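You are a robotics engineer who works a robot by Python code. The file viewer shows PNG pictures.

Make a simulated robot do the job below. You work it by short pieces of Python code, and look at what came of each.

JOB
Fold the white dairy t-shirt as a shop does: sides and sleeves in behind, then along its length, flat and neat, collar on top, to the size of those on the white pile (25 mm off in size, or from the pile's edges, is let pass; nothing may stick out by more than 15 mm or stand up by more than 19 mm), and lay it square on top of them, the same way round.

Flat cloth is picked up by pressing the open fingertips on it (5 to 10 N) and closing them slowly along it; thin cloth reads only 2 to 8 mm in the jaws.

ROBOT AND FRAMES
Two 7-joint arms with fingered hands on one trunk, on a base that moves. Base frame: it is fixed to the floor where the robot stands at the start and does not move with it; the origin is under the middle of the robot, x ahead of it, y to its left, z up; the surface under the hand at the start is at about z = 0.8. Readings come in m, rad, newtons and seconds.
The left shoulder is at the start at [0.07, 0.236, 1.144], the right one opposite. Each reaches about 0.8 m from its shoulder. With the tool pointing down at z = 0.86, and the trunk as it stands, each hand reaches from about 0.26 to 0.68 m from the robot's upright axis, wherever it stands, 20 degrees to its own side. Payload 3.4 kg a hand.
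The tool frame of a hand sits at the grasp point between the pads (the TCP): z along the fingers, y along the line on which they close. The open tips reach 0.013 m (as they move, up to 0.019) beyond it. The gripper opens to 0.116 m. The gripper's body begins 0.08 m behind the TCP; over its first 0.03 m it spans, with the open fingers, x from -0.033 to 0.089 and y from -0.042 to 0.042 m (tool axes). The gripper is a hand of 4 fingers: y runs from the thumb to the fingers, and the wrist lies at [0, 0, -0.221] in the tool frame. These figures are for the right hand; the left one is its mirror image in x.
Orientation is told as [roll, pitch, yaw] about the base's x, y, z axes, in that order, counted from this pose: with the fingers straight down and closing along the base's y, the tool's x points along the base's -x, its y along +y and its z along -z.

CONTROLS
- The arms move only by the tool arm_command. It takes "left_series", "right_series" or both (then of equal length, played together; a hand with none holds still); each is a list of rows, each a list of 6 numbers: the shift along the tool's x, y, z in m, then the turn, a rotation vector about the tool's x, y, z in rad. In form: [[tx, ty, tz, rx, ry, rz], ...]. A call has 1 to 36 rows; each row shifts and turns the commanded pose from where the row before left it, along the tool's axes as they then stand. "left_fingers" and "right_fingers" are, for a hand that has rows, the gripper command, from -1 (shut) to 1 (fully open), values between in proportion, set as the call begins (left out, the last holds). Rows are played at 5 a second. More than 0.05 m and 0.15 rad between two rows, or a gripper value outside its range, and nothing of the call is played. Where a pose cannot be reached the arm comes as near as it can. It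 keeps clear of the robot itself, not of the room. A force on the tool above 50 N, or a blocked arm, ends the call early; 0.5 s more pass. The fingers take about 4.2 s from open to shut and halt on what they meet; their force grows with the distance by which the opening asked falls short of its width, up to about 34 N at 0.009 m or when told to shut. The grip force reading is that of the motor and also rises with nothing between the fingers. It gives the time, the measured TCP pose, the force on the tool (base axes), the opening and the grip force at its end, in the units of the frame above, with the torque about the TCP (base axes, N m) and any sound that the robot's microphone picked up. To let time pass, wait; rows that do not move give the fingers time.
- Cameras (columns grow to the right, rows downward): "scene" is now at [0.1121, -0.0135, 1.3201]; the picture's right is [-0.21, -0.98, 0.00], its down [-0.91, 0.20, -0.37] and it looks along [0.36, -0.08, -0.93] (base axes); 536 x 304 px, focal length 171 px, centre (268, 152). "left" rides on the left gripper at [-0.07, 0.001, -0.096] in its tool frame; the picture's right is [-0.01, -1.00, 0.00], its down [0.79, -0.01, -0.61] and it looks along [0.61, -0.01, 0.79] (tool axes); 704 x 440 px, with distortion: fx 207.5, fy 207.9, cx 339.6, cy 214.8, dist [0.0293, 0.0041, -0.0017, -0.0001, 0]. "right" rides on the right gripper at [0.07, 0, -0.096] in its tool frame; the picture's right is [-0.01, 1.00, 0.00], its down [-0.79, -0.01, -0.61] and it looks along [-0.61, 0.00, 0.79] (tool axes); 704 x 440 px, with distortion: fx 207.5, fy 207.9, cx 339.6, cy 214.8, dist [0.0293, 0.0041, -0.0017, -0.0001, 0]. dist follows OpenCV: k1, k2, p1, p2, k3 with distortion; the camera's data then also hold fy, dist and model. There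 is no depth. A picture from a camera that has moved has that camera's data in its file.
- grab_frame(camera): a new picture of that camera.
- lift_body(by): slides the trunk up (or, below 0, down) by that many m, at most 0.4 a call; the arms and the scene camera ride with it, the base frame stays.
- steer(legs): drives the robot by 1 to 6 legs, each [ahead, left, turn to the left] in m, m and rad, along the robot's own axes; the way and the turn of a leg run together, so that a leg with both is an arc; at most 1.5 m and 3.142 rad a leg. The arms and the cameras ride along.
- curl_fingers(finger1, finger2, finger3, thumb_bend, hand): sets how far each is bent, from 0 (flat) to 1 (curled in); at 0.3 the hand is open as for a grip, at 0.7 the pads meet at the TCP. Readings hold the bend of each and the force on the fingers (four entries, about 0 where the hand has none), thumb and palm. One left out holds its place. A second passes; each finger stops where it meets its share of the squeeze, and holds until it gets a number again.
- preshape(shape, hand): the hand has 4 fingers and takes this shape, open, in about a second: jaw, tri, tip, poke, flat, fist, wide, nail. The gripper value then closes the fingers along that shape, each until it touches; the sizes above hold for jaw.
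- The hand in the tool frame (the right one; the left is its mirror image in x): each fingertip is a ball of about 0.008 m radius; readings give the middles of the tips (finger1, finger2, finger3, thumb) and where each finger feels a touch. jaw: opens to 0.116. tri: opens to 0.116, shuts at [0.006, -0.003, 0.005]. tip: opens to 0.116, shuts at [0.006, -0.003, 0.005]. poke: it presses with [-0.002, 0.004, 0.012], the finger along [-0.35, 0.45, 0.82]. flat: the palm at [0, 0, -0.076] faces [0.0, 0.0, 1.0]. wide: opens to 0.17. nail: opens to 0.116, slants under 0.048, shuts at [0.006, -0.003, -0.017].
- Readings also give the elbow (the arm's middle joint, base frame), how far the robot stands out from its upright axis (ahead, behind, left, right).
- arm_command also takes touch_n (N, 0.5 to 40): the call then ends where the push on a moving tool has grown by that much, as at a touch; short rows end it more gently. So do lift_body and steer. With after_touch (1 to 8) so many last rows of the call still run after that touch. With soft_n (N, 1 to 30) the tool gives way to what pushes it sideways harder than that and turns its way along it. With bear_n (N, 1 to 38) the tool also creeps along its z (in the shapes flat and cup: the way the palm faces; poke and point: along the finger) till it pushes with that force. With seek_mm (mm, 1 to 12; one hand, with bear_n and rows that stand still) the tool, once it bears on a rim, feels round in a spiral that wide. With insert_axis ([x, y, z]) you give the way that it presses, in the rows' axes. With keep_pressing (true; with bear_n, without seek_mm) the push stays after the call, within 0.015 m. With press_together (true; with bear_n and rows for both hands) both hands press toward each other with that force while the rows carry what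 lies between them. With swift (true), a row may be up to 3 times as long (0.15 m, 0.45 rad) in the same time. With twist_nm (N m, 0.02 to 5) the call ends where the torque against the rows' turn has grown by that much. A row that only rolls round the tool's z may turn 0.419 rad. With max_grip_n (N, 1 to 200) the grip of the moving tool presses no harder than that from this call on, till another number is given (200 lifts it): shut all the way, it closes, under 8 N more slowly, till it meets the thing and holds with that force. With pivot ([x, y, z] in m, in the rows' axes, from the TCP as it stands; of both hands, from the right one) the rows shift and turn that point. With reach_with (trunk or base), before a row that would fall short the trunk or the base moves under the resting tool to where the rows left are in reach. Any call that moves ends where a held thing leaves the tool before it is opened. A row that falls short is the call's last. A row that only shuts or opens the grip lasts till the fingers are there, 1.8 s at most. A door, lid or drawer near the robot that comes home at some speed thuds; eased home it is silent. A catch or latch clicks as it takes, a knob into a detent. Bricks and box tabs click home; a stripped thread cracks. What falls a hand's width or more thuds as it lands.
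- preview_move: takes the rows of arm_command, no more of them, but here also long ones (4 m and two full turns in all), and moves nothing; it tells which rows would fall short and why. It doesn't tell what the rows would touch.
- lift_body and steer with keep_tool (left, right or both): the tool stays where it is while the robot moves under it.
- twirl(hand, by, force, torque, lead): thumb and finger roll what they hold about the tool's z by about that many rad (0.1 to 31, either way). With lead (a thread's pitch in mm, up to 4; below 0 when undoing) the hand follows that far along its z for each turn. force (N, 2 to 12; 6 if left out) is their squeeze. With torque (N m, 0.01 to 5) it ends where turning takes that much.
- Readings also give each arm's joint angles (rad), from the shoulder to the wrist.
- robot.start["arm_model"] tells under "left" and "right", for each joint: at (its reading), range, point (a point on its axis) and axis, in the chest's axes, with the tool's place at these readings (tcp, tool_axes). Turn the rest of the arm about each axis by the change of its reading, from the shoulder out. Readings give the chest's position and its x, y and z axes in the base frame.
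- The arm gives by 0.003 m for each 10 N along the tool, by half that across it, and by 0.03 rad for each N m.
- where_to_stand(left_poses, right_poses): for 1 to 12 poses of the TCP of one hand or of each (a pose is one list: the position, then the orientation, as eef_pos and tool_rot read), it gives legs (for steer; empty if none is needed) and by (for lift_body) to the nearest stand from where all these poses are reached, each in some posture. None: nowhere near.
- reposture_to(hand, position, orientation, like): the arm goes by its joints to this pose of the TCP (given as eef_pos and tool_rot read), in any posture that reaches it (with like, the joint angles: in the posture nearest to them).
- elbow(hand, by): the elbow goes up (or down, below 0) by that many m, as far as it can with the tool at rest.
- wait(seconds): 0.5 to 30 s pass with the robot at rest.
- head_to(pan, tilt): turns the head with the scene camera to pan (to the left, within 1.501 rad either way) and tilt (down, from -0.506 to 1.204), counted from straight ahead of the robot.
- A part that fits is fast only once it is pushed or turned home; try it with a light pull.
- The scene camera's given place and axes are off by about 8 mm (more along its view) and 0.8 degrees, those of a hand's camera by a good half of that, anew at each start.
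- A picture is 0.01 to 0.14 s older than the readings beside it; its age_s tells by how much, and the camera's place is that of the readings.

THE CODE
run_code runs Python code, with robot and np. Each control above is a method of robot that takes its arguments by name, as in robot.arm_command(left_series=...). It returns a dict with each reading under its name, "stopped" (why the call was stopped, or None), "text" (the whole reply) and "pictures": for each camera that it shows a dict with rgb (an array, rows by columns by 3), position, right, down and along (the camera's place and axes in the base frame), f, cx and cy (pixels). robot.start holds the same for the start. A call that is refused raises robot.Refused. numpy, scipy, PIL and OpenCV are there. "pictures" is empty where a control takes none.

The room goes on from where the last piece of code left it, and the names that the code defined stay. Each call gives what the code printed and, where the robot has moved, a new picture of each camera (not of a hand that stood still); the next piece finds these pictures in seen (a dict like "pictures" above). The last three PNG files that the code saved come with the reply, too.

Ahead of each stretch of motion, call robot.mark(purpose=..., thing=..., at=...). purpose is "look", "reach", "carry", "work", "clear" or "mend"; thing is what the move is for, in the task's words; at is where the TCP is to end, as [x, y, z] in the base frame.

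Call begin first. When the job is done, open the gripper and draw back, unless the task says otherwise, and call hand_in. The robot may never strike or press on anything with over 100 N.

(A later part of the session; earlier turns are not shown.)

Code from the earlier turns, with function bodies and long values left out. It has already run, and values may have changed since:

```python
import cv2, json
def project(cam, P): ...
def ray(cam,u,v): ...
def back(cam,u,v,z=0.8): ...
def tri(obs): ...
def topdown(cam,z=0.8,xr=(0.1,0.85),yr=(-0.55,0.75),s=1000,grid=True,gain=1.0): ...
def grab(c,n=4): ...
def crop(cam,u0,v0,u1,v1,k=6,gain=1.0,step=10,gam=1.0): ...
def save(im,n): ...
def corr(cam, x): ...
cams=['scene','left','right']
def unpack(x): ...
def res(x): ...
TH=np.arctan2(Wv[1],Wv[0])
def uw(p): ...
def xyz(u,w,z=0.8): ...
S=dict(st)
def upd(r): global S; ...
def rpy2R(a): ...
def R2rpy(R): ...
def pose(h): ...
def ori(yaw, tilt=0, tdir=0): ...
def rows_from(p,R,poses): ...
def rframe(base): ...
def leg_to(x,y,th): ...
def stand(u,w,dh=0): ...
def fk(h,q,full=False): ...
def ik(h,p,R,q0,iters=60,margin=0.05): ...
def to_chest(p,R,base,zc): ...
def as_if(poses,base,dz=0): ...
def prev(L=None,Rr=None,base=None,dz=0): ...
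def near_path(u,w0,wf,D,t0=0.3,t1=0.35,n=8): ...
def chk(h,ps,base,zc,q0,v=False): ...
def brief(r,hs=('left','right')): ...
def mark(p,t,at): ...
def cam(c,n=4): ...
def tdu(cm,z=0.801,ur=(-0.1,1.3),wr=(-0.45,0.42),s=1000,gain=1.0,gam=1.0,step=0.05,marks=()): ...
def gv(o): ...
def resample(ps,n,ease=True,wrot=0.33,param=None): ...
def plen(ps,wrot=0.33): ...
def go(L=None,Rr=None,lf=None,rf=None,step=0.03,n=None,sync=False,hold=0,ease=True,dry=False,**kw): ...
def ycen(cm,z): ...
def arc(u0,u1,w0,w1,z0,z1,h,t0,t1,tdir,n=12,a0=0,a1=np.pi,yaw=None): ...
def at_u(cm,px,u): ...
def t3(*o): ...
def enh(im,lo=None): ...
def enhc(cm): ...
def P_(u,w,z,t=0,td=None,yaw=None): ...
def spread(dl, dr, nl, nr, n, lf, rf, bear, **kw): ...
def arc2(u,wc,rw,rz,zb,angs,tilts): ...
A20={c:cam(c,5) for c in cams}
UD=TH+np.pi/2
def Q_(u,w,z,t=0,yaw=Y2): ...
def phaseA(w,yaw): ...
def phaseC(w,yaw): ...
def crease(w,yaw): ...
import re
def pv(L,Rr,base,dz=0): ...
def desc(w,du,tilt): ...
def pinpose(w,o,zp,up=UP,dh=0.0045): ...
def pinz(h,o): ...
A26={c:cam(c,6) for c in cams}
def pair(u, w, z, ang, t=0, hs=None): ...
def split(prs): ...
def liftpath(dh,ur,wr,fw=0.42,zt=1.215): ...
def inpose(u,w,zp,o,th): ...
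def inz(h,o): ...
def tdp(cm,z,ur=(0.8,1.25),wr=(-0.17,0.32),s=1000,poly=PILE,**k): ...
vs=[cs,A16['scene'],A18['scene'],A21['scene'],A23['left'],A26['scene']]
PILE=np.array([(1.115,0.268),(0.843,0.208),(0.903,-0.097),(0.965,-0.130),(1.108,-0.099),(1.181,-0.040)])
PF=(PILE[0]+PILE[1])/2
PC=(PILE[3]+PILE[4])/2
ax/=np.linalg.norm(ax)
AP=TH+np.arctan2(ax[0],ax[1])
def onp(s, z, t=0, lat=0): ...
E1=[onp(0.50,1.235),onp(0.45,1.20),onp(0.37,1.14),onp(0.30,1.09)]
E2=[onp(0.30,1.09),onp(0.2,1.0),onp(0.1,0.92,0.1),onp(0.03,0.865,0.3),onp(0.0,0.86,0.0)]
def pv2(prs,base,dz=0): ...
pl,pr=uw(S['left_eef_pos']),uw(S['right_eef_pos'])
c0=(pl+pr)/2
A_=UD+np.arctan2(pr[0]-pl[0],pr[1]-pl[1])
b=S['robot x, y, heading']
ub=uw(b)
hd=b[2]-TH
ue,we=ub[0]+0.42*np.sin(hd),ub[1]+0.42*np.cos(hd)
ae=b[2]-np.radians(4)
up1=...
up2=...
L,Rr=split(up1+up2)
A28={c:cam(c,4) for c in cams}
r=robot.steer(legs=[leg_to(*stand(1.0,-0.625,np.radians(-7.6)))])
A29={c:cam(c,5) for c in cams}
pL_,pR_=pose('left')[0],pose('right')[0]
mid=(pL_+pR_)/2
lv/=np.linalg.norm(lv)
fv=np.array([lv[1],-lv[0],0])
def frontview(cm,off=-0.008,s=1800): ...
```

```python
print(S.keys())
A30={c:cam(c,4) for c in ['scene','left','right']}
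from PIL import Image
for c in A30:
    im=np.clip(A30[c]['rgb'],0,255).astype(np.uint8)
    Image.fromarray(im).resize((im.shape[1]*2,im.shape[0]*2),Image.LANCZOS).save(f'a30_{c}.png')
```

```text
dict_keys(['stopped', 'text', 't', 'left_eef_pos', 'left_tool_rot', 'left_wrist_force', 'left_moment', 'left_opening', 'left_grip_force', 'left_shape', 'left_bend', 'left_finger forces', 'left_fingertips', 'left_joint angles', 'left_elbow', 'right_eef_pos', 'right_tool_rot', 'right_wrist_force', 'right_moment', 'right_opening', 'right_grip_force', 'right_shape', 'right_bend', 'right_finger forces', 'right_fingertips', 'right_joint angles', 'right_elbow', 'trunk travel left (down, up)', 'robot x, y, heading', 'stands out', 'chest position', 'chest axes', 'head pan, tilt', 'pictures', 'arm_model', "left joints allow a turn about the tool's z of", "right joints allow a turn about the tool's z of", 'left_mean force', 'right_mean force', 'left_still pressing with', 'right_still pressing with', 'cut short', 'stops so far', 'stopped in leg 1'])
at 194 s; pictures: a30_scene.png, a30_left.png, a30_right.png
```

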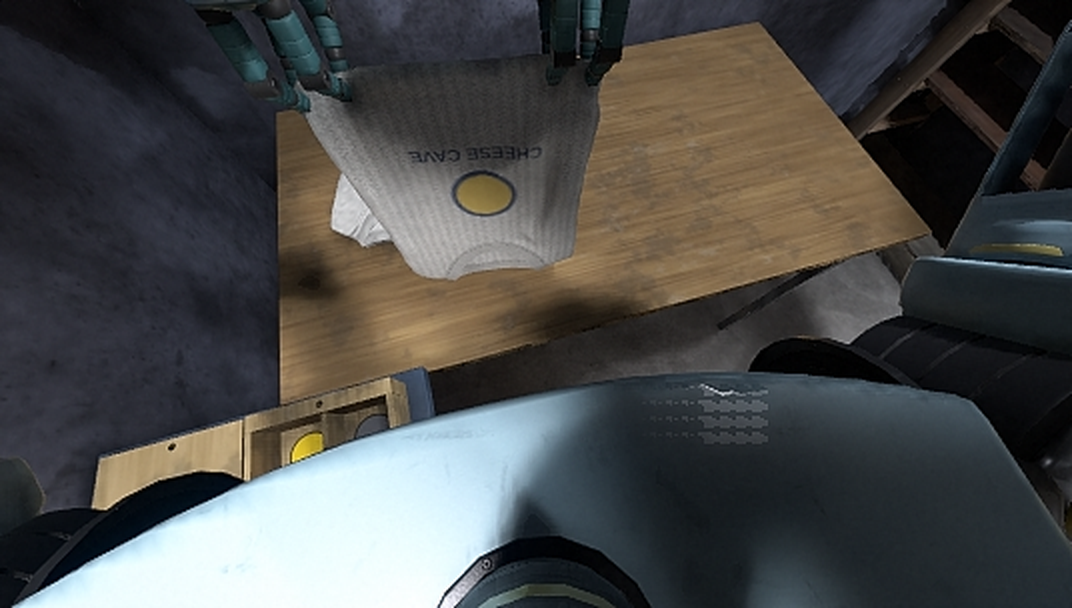

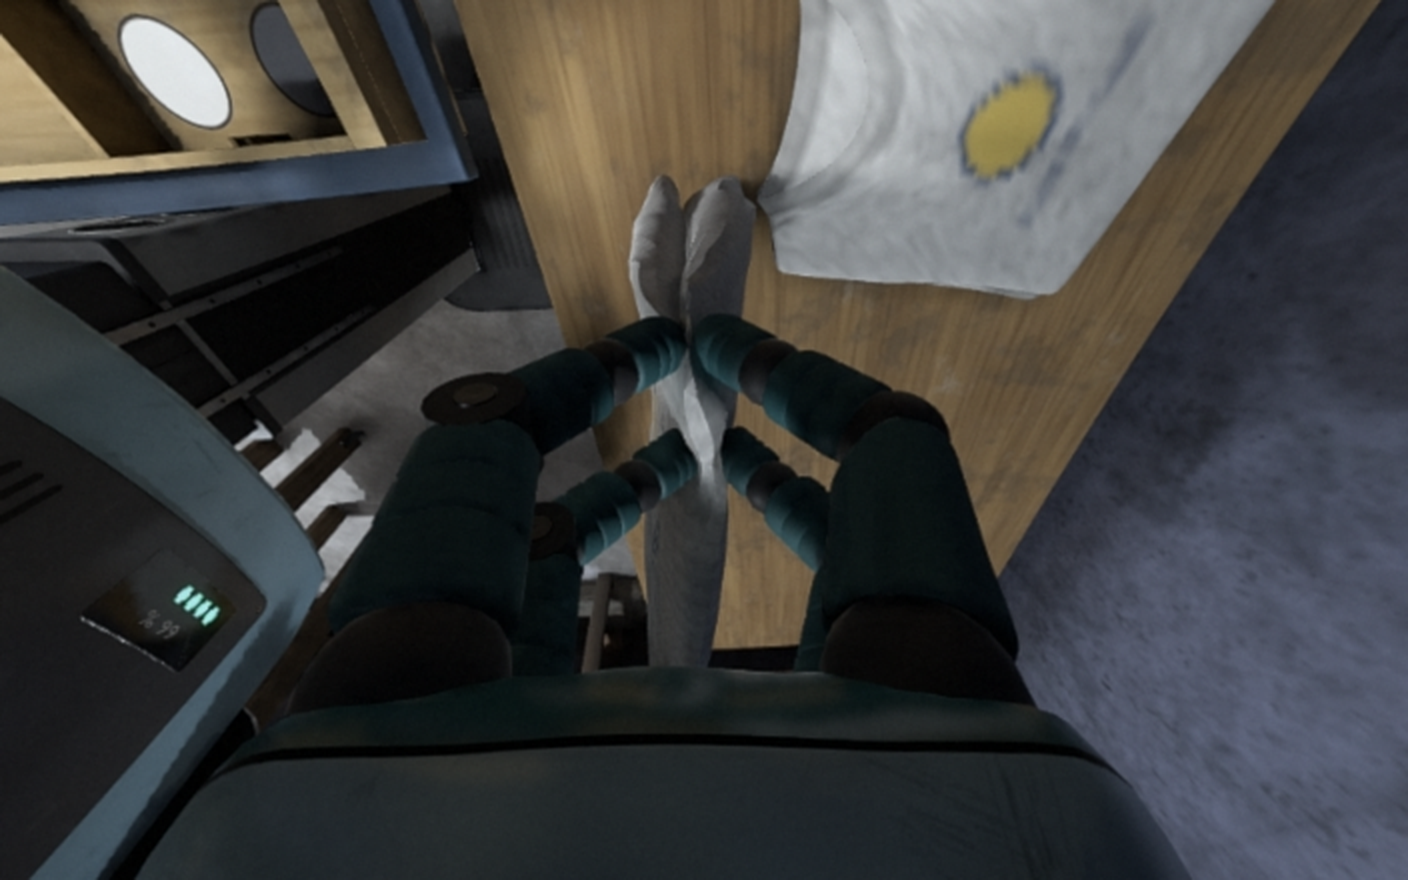

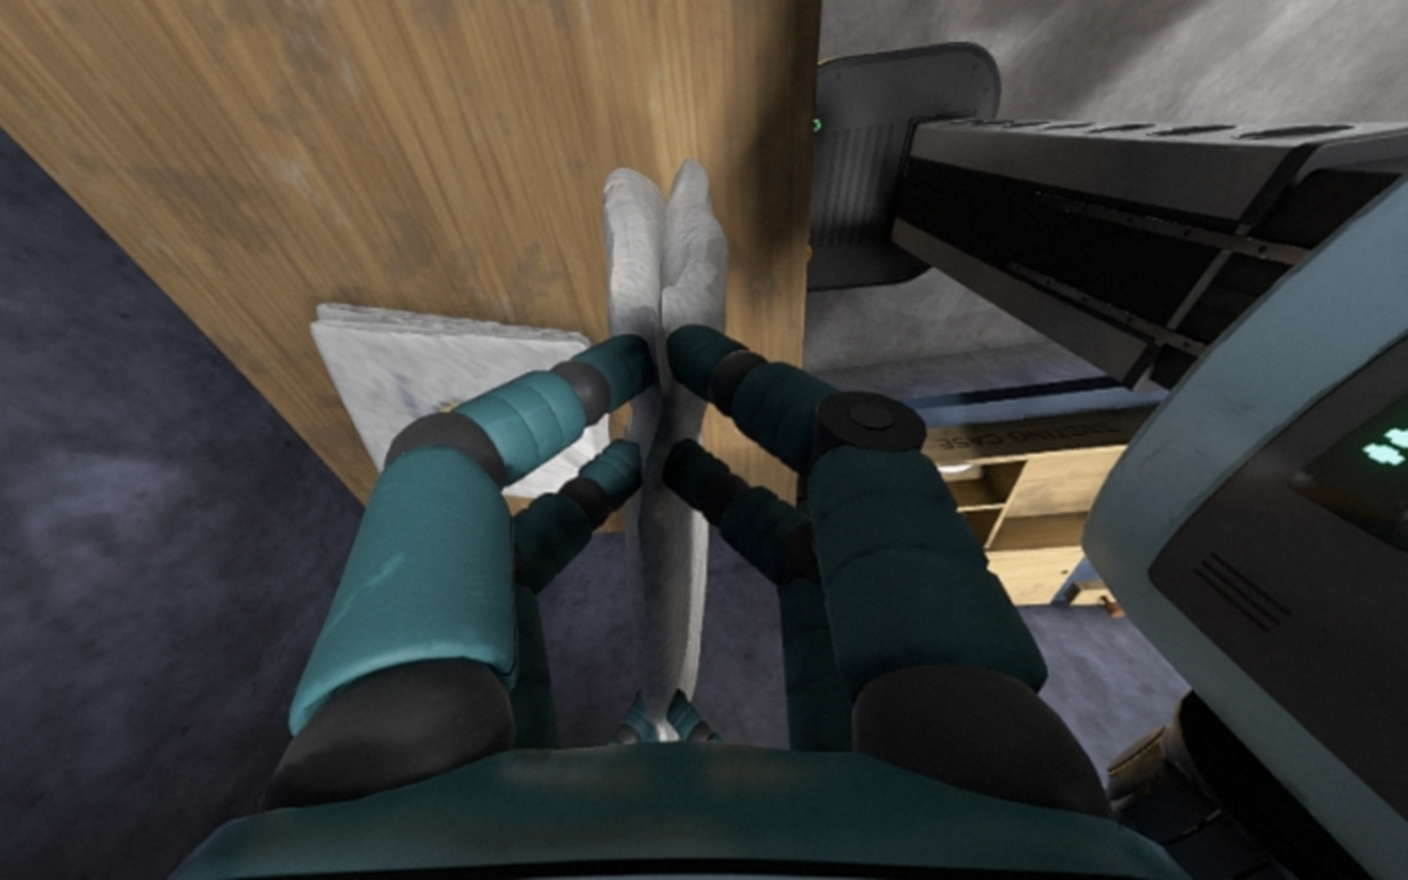

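```python
print(S['stands out'], S['left_elbow'], S['right_elbow'], S['trunk travel left (down, up)'])
save(crop(A30['scene'],130,165,240,240,k=9,gam=0.7),'c1.png')
save(crop(A30['left'],120,0,300,180,k=6,gam=0.55),'c2.png')
save(crop(A30['right'],380,110,600,320,k=5,gam=0.55),'c3.png')
```

```text
[0.49, 0.26, 0.43, 0.44] [0.074, 0.755, 1.337] [0.097, 0.013, 1.369] [-0.736, 0.204]
at 194 s; pictures: c1.png, c2.png, c3.png
```

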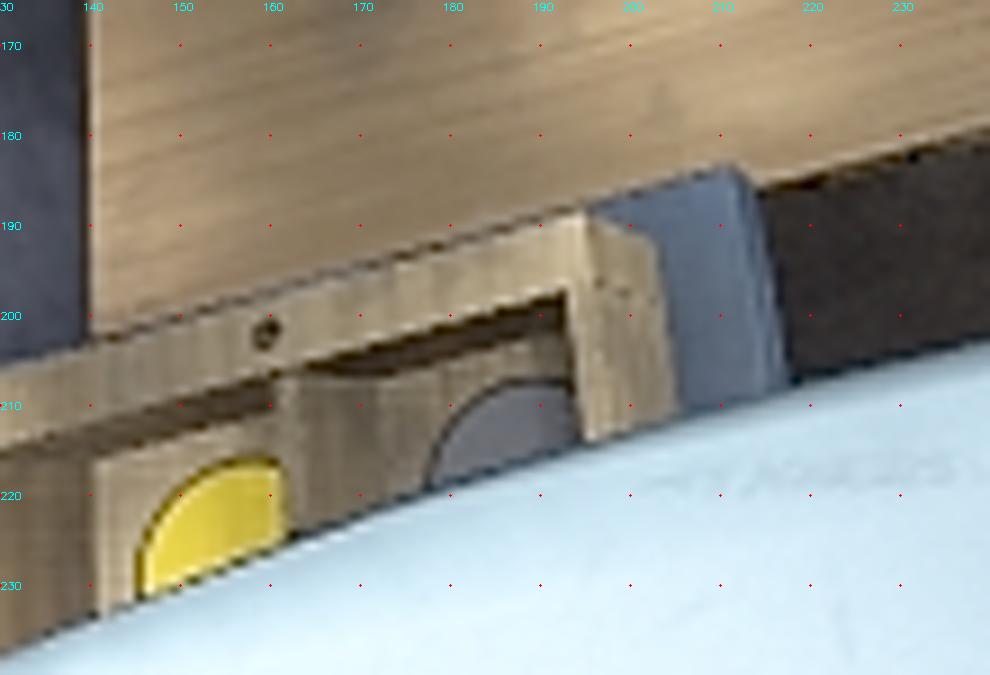

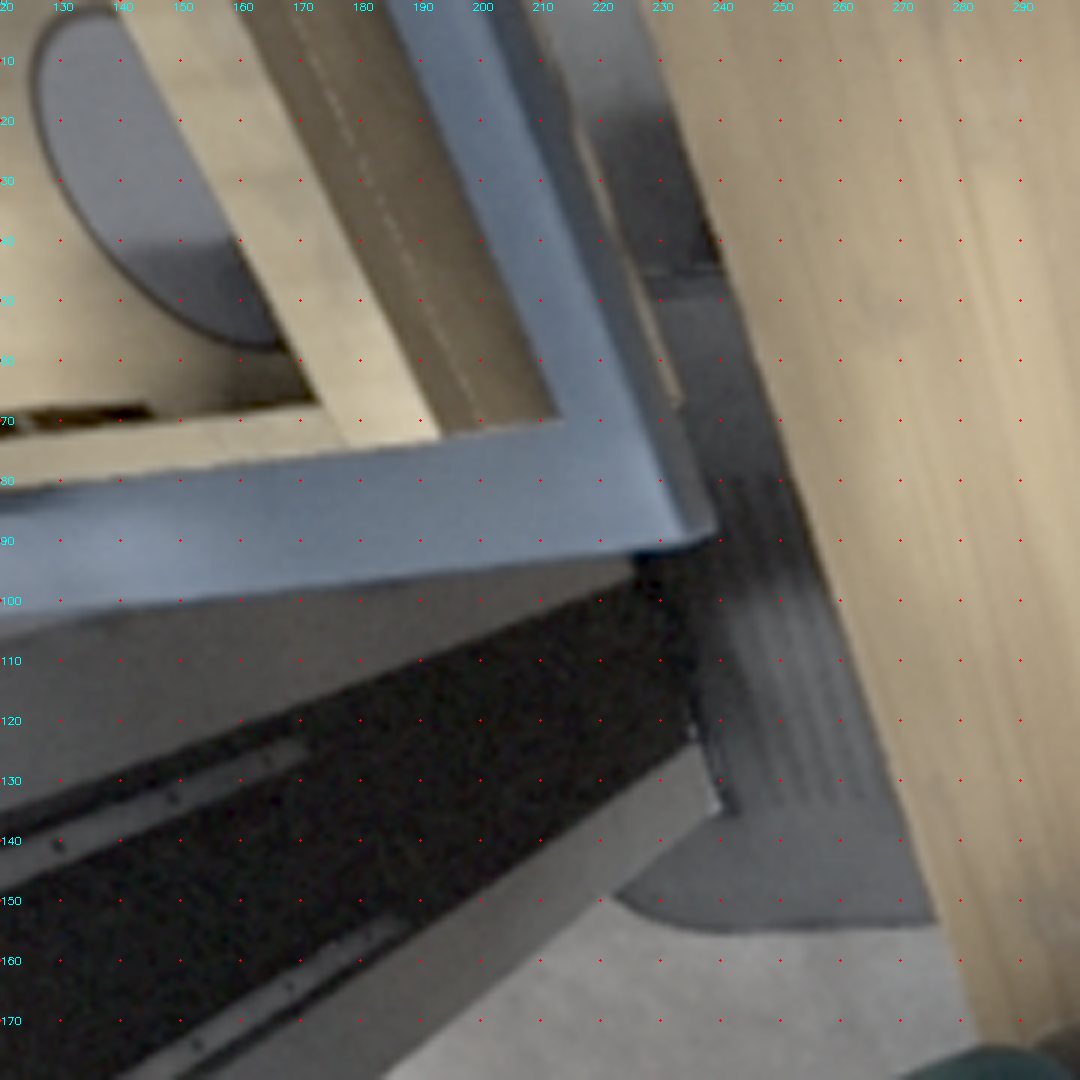

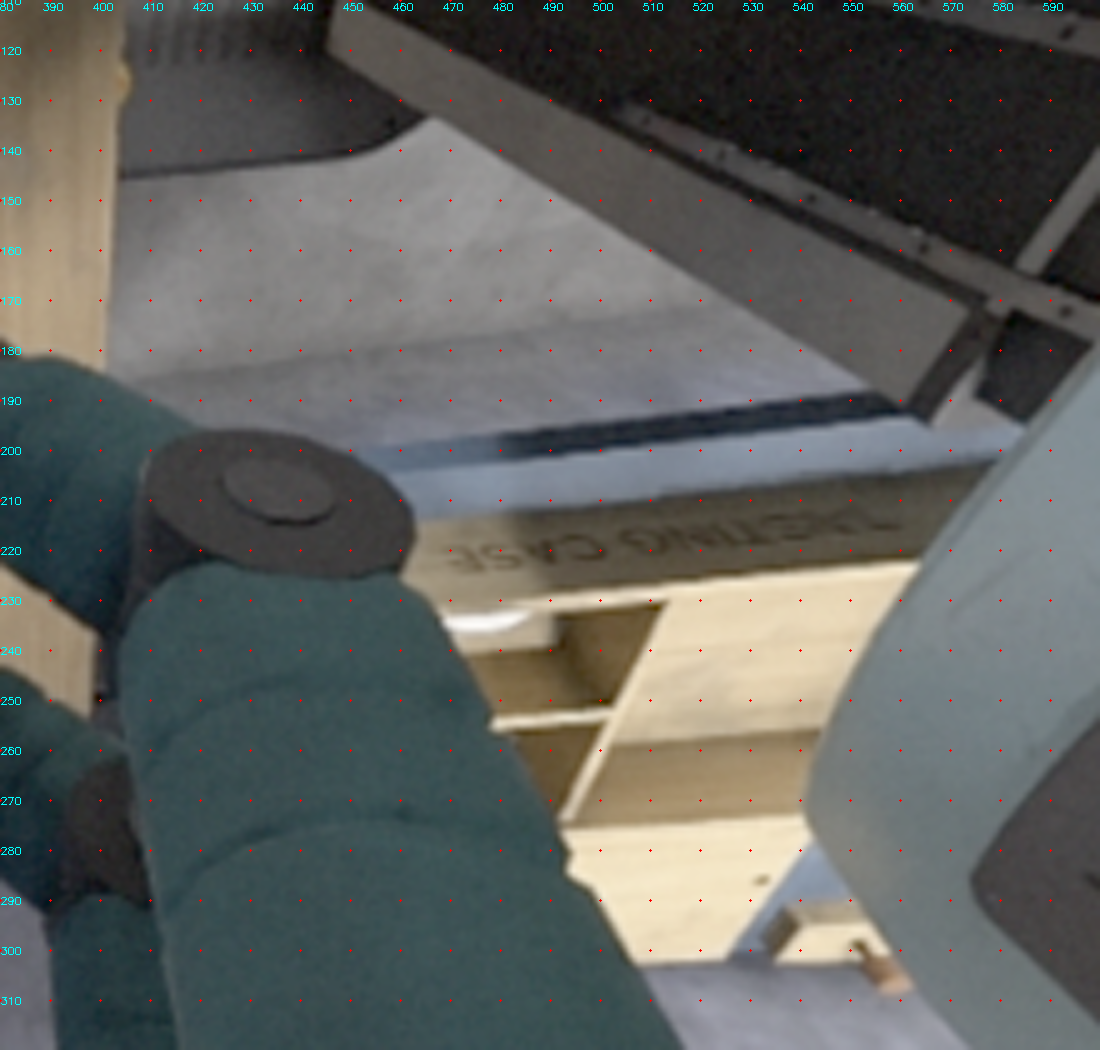

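```python
print(t3((A30['left'],234,90.5),(A30['scene'],211.5,183.7)))
print(t3((A30['left'],193,73.5),(A30['scene'],194.7,188)))
for z in (0.85,0.88,0.9):
    print(z,[np.round(uw(back(A30['left'],u,v,z)),3) for u,v in [(234,90.5),(120,103),(0,112),(202,0)]],[np.round(uw(back(A30['right'],u,v,z)),3) for u,v in [(460,204),(560,195),(584,195)]])
print('chest axes',S['chest axes'],S['chest position'],uw(S['chest position']))
save(tdu(A30['left'],z=0.88,ur=(0.8,1.6),wr=(-0.9,0.0),s=1000,gam=0.7),'c1.png')
save(tdu(A30['right'],z=0.88,ur=(0.6,1.6),wr=(-0.9,0.0),s=1000,gam=0.7),'c2.png')
```

```text
(array([ 1.0329, -0.3818,  0.8768]), array([0., 0.]))
(array([ 1.0622, -0.3992,  0.9426]), array([0.0005, 0.0005]))
0.85 [array([ 1.031, -0.394]), array([ 1.031, -0.611]), array([ 1.033, -0.83 ]), array([ 1.142, -0.389])] [array([ 1.051, -0.508]), array([ 1.057, -0.739]), array([ 1.066, -0.792])]
0.88 [array([ 1.033, -0.38 ]), array([ 1.034, -0.583]), array([ 1.035, -0.787]), array([ 1.137, -0.376])] [array([ 1.027, -0.49 ]), array([ 1.034, -0.705]), array([ 1.041, -0.756])]
0.9 [array([ 1.035, -0.371]), array([ 1.035, -0.565]), array([ 1.037, -0.759]), array([ 1.134, -0.367])] [array([ 1.012, -0.479]), array([ 1.018, -0.683]), array([ 1.025, -0.731])]
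chest axes [[0.9982, 0.0592, -0.0029], [-0.0592, 0.9982, 0.0], [0.0029, 0.0002, 1.0]] [-0.1846, 0.3694, 1.229] [ 0.9094 -0.6381]
at 194 s; pictures: c1.png, c2.png
```

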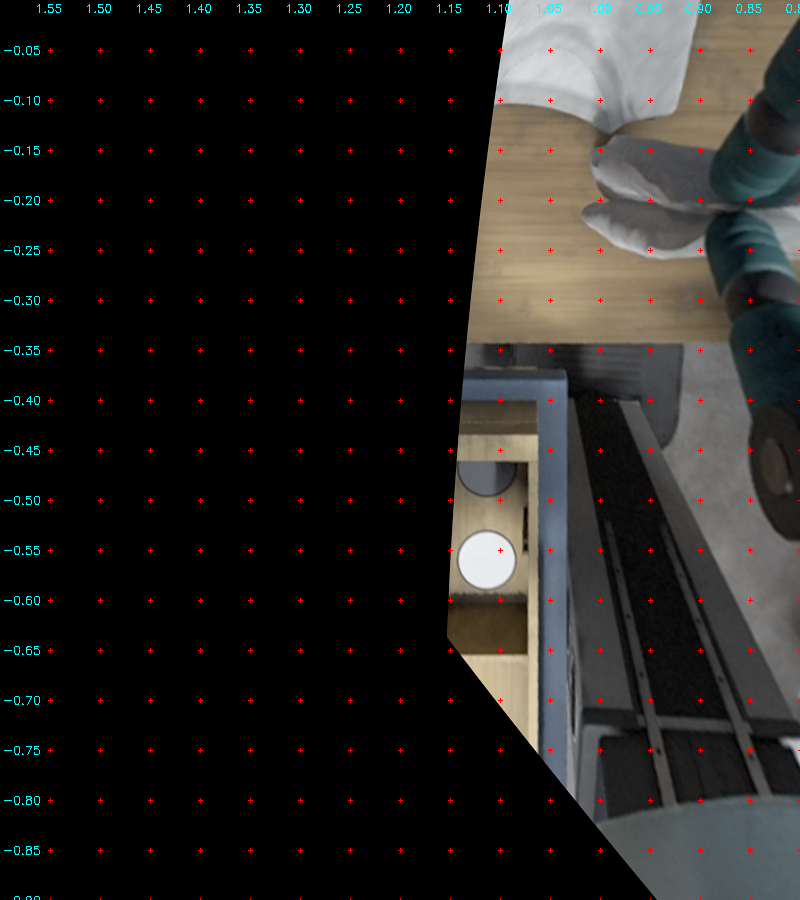

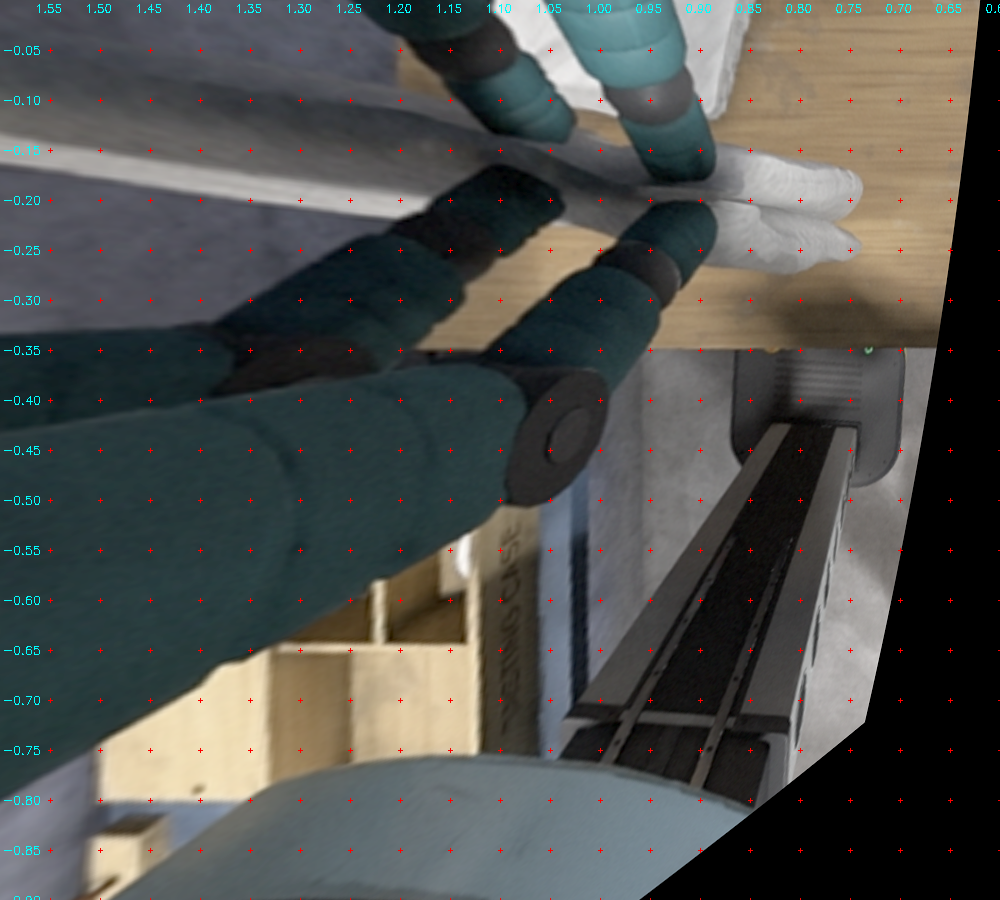

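```python
print(t3((A30['right'],541,270),(A30['left'],161,288)))
b0=tuple(S['robot x, y, heading'])
pA=[onp(0.44,1.19),onp(0.41,1.14),onp(0.36,1.115),onp(0.33,1.11),onp(0.30,1.09),onp(0.26,1.065),onp(0.215,1.035)]
print('here',pv(*split(pA),b0))
pB=[onp(0.33,1.11),onp(0.30,1.09),onp(0.26,1.065),onp(0.215,1.035),onp(0.16,0.985),onp(0.105,0.935),onp(0.05,0.875),onp(0.02,0.86),onp(0.01,0.85),onp(0.0,0.85)]
for ur,dh in [(0.895,0),(0.895,-2),(0.89,-3.4),(0.905,0),(0.905,2)]:
    for wr in (-0.367,-0.38):
        for dz in (0,-0.05):
            print(ur,dh,wr,dz,pv(*split(pB),stand(ur,wr,np.radians(dh)),dz))
```

```text
(array([ 0.8907, -0.4059,  1.1684]), array([0.0012, 0.0012]))
here l[6] the arm is stretched 0.034 | r[5, 6]  the robot 0.039
0.895 0 -0.367 0 OK
0.895 0 -0.367 -0.05 OK
0.895 0 -0.38 0 l[9] the arm is stretched 0.012 | r[9] the arm is stretched 0.006
0.895 0 -0.38 -0.05 OK
0.895 -2 -0.367 0 OK
0.895 -2 -0.367 -0.05 OK
0.895 -2 -0.38 0 l[9] the arm is stretched 0.004 | r[8, 9] the arm is stretched 0.005
0.895 -2 -0.38 -0.05 OK
0.89 -3.4 -0.367 0 r[9] the arm is stretched 0.011
0.89 -3.4 -0.367 -0.05 OK
0.89 -3.4 -0.38 0 r[8, 9] the arm is stretched 0.016
0.89 -3.4 -0.38 -0.05 r[9] the arm is stretched 0.011
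0.905 0 -0.367 0 OK
0.905 0 -0.367 -0.05 OK
0.905 0 -0.38 0 l[9] the arm is stretched 0.013
0.905 0 -0.38 -0.05 OK
0.905 2 -0.367 0 l[9] the arm is stretched 0.009
0.905 2 -0.367 -0.05 OK
0.905 2 -0.38 0 l[8, 9] the arm is stretched 0.013
0.905 2 -0.38 -0.05 l[9] the arm is stretched 0.01
at 194 s; pictures: scene
```

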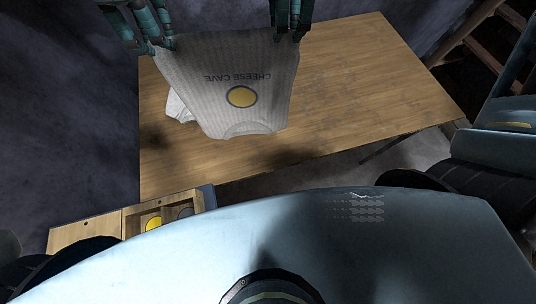

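```python
A30={c:cam(c,8) for c in ['scene','left','right']}
save(crop(A30['scene'],185,95,305,150,k=10,gam=0.8),'c1.png')
save(crop(A30['left'],300,75,400,175,k=9,gam=0.8),'c2.png')
save(crop(A30['right'],285,68,385,175,k=9,gam=0.8),'c3.png')
```

```text
at 194 s; pictures: c1.png, c2.png, c3.png
```

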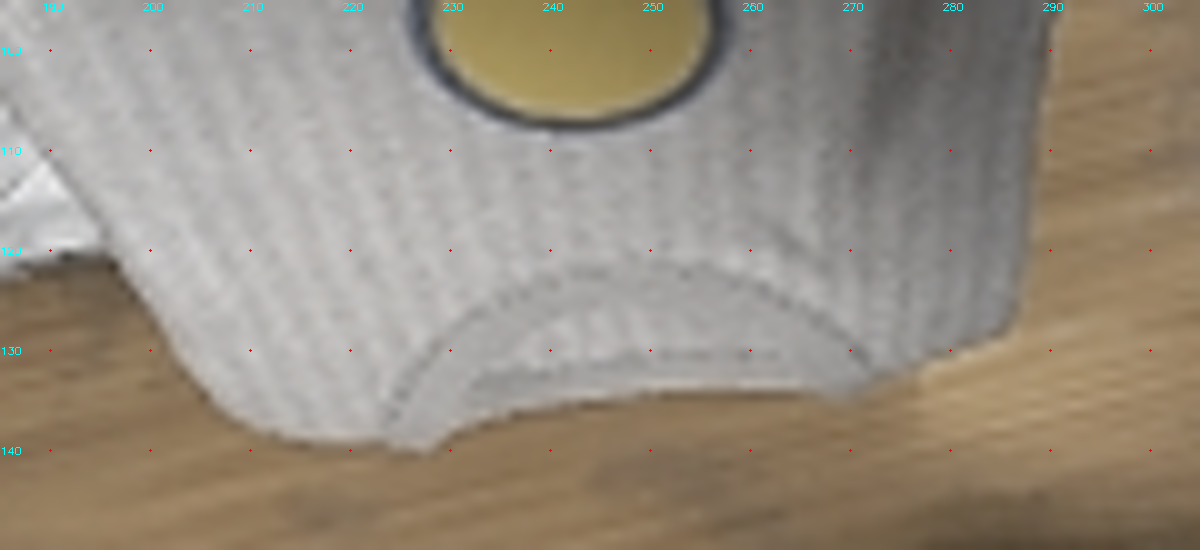

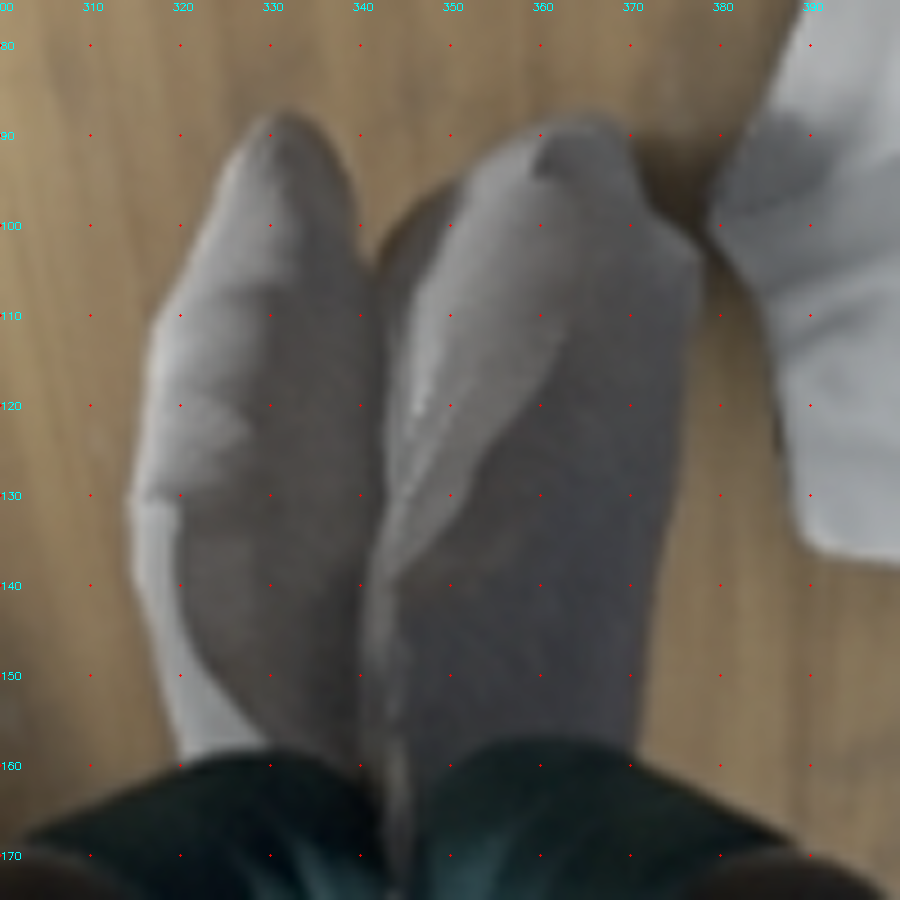

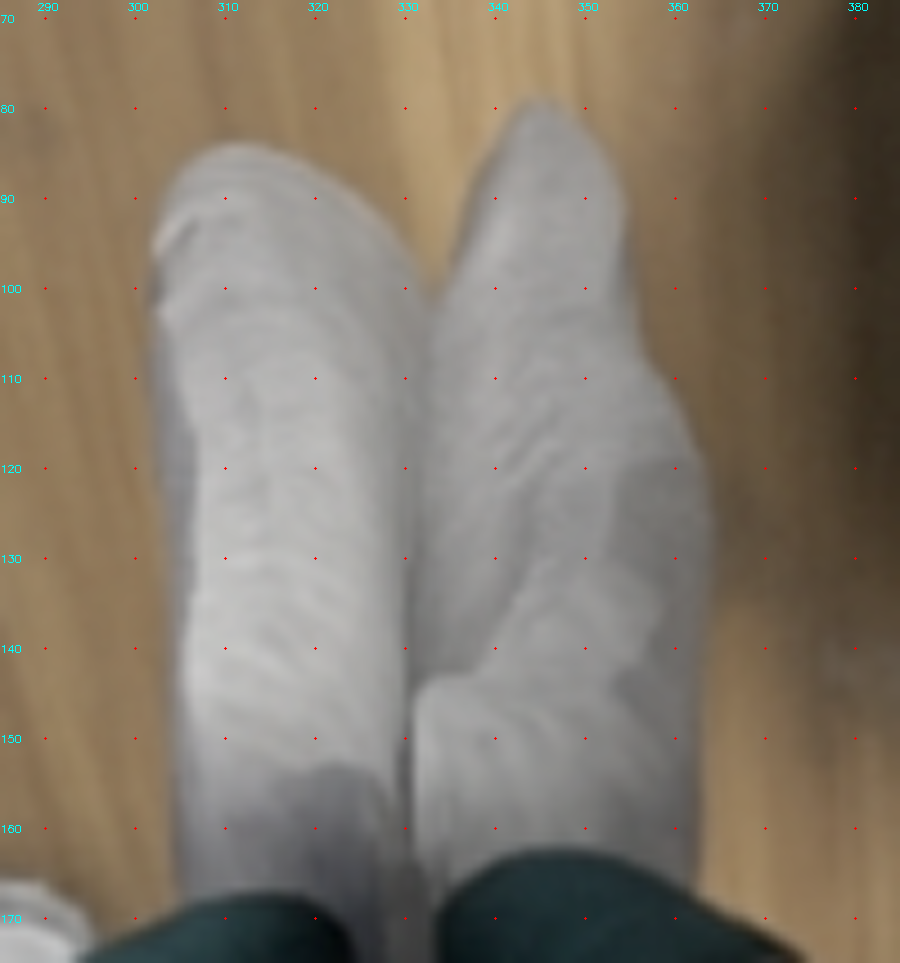

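```python
a=t3((A30['scene'],286,128.5),(A30['right'],345,79)); print(a)
for uv in [(208,137),(204,132),(212,138.7)]:
    print(t3((A30['scene'],*uv),(A30['left'],331,87.5)))
pl,pr=pose('left')[0],pose('right')[0]; mid=(pl+pr)/2; lv=(pl-pr)/np.linalg.norm(pl-pr); fv=np.array([lv[1],-lv[0],0])
def loc(p): d=p-mid; return np.round([d@lv,d@fv,d[2]],4)
for o in [((A30['scene'],286,128.5),(A30['right'],345,79)),((A30['scene'],208,137),(A30['left'],331,87.5))]:
    print(loc(tri(o)[0]))
for off in (-0.01,-0.02,-0.03):
    for uv in [(227,140),(269,135),(248,134.5),(286,128.5),(208,137)]:
        d=ray(A30['scene'],*uv); c=A30['scene']['position']; t=((mid+off*fv-c)@fv)/(d@fv); print(off,uv,loc(c+t*d))
```

```text
(array([ 0.7402, -0.2471,  0.8569]), array([0.0003, 0.0003]))
(array([ 1.0189, -0.2146,  0.8758]), array([0.0004, 0.0004]))
(array([ 1.0218, -0.2125,  0.9092]), array([0.0005, 0.0005]))
(array([ 1.0137, -0.2143,  0.8539]), array([0.0026, 0.0026]))
[-0.1449 -0.0089 -0.3458]
[ 0.1355 -0.014  -0.327 ]
-0.01 (227, 140) [ 0.0803 -0.01   -0.3767]
-0.01 (269, 135) [-0.0814 -0.01   -0.3794]
-0.01 (248, 134.5) [-0.0026 -0.01   -0.3537]
-0.01 (286, 128.5) [-0.1449 -0.01   -0.3442]
-0.01 (208, 137) [ 0.1383 -0.01   -0.3347]
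-0.02 (227, 140) [ 0.0764 -0.02   -0.357 ]
-0.02 (269, 135) [-0.0799 -0.02   -0.3596]
-0.02 (248, 134.5) [-0.0037 -0.02   -0.3348]
-0.02 (286, 128.5) [-0.1412 -0.02   -0.3255]
-0.02 (208, 137) [ 0.1325 -0.02   -0.3164]
-0.03 (227, 140) [ 0.0725 -0.03   -0.3373]
-0.03 (269, 135) [-0.0783 -0.03   -0.3398]
-0.03 (248, 134.5) [-0.0048 -0.03   -0.3158]
-0.03 (286, 128.5) [-0.1376 -0.03   -0.3069]
-0.03 (208, 137) [ 0.1266 -0.03   -0.2981]
at 194 s; pictures: none, as the robot has not moved
```

```python
import re
names=sorted([k for k in globals() if re.match(r'A\d+',k)],key=lambda s:int(re.findall(r'\d+',s)[0]))
print([(k,list(globals()[k].keys()) if isinstance(globals()[k],dict) else type(globals()[k])) for k in names])
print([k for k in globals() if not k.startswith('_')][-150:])
```

```text
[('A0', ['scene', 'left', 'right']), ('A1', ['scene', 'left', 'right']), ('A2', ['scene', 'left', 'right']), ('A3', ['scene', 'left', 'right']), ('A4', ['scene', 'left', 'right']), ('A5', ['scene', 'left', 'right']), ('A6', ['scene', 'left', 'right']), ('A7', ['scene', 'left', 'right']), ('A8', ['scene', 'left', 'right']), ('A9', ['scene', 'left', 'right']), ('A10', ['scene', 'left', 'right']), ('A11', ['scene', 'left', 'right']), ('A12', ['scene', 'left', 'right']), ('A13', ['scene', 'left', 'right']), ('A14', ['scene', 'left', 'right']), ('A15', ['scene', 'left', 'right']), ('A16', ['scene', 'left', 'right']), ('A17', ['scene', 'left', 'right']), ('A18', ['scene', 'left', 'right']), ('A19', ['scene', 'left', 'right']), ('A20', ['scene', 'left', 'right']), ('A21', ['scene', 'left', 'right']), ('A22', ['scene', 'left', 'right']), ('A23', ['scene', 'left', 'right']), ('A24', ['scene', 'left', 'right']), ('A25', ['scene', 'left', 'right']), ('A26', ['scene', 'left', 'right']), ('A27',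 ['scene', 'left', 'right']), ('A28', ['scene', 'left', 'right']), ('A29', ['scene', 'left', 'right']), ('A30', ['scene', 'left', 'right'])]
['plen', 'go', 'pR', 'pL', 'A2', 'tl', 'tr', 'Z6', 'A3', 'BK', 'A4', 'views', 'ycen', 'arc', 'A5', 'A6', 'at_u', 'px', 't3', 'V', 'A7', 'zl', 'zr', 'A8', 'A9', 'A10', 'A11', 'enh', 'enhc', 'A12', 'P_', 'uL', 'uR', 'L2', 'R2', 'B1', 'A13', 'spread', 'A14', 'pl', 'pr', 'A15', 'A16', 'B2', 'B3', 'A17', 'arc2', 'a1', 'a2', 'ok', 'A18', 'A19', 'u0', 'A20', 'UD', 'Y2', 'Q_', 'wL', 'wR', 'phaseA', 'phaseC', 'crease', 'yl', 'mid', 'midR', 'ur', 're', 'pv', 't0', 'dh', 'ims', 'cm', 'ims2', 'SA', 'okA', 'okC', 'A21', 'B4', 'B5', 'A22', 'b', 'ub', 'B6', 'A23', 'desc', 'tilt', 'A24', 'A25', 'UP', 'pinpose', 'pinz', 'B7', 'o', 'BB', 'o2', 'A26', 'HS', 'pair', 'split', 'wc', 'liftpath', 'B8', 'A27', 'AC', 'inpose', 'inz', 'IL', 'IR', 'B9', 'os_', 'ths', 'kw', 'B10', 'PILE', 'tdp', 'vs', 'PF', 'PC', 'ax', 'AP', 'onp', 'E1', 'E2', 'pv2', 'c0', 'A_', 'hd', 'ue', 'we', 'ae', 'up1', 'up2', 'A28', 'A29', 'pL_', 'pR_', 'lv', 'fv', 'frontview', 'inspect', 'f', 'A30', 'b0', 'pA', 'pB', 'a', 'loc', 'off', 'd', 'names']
at 194 s; pictures: none, as the robot has not moved
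```

```python
save(tdu(A20['scene'],z=0.808,ur=(0.0,1.0),wr=(-0.40,0.15),s=1200),'c1.png')
save(tdu(A26['scene'],z=0.815,ur=(0.2,1.0),wr=(-0.40,0.15),s=1400),'c2.png')
save(tdp(A20['scene'],z=0.829,s=1600),'c3.png')
```

```text
at 194 s; pictures: c1.png, c2.png, c3.png
```

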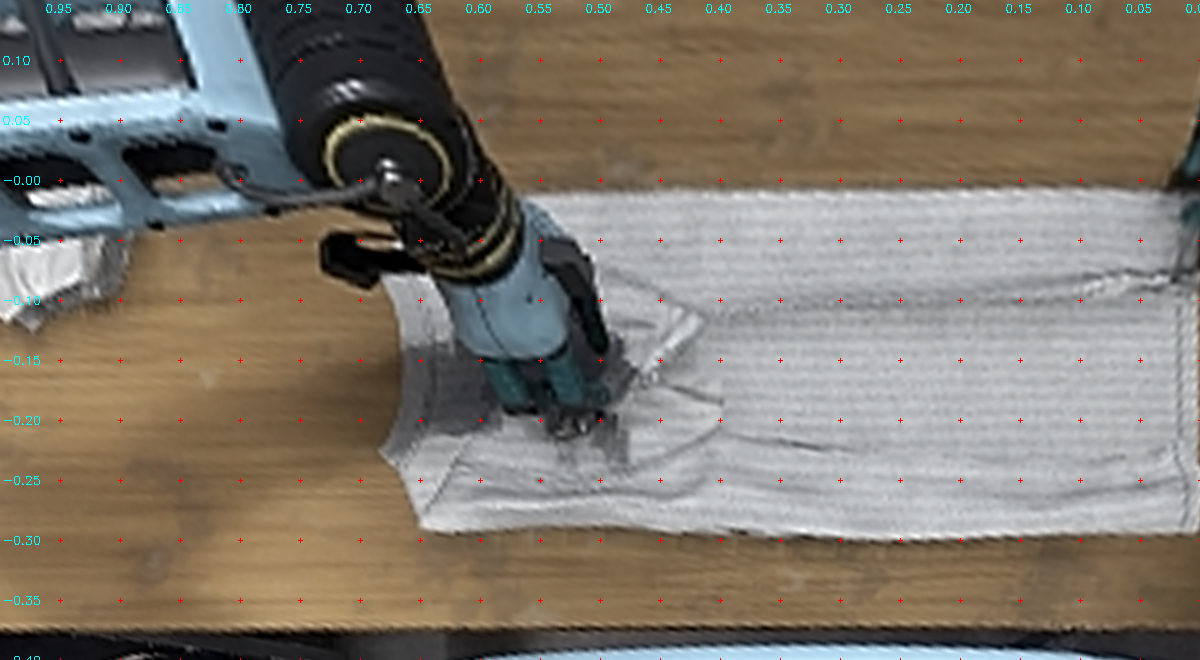

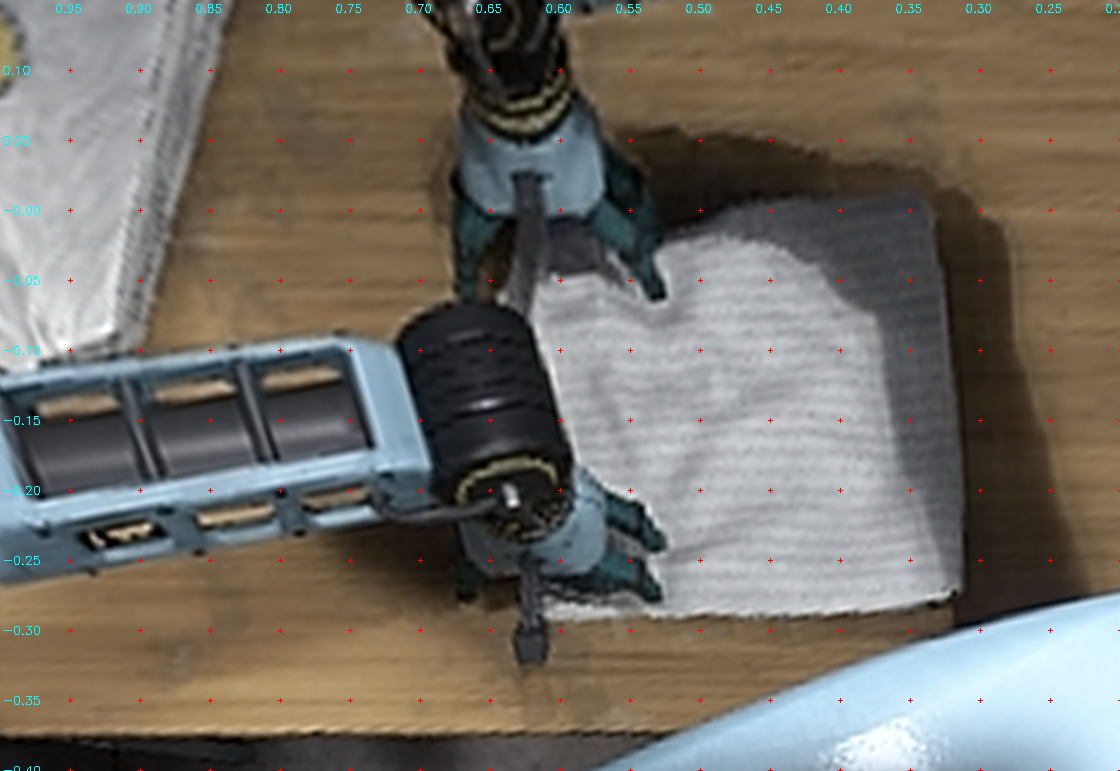

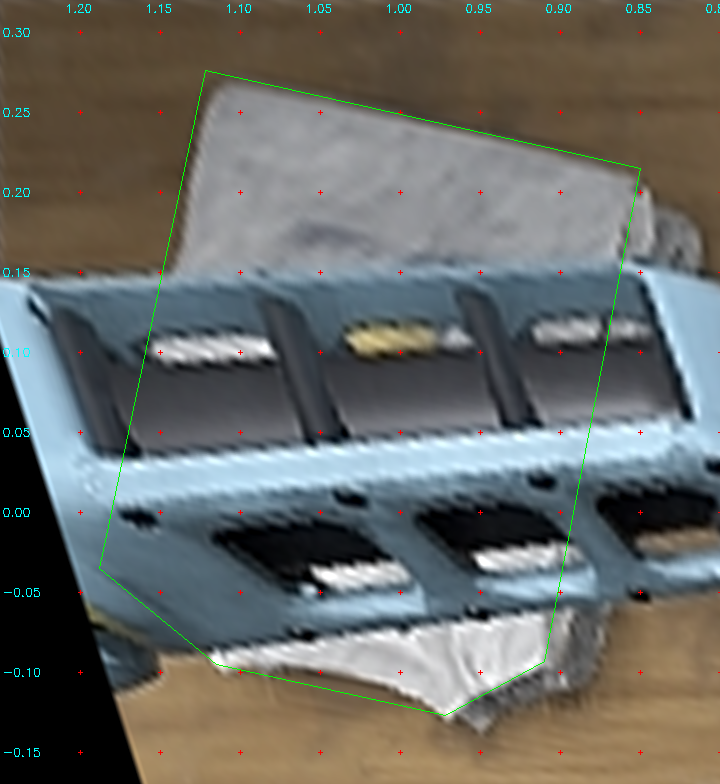

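```python
LAT=0.004
prs=[onp(0.445,1.198,0,LAT-0.03),onp(0.435,1.18,0,LAT),onp(0.41,1.145,0,LAT),onp(0.365,1.12,0,LAT),onp(0.32,1.10,0,LAT)]
L,Rr=split(prs)
r=go(L,Rr,step=0.018,sync=True,dry=True)
if 'every row' in r['text']:
    mark('carry','white dairy t-shirt',(L[-1][0]+Rr[-1][0])/2)
    r=go(L,Rr,step=0.018,sync=True,hold=2)
    A31={c:cam(c,4) for c in ['scene','left','right']}
    save(crop(A31['scene'],90,0,330,200,k=5,step=20),'c1.png')
    save(crop(A31['left'],200,0,560,260,k=3,step=20),'c2.png')
    save(crop(A31['right'],140,0,500,260,k=3,step=20),'c3.png')
```

```text
19 every row is in reach
t 199.4 stopped None base [-0.1885, 0.3663, 0.062] [ 0.9068 -0.6424] chest z 1.228
left uw [ 1.1573 -0.0511] z 1.1006 rot [0.0, -0.003, 1.489] F [0.2, -1.2, 0.0] open 0.0109 grip 33.8 ff [0.1, 0.0, 0.0, 0.0, 0.1, 0.1]
right uw [ 0.9354 -0.0975] z 1.1003 rot [-0.003, 0.004, 1.489] F [-0.3, 0.7, -0.1] open 0.0078 grip 33.9 ff [0.0, 0.0, 0.0, 0.0, 0.0, 0.0]
["left joints allow a turn about the tool's z of: [3.316, -2.618]", "right joints allow a turn about the tool's z of: [2.094, -4.014]", 'stops so far: 1']
at 200 s; pictures: scene, right, left, c1.png, c2.png, c3.png
```

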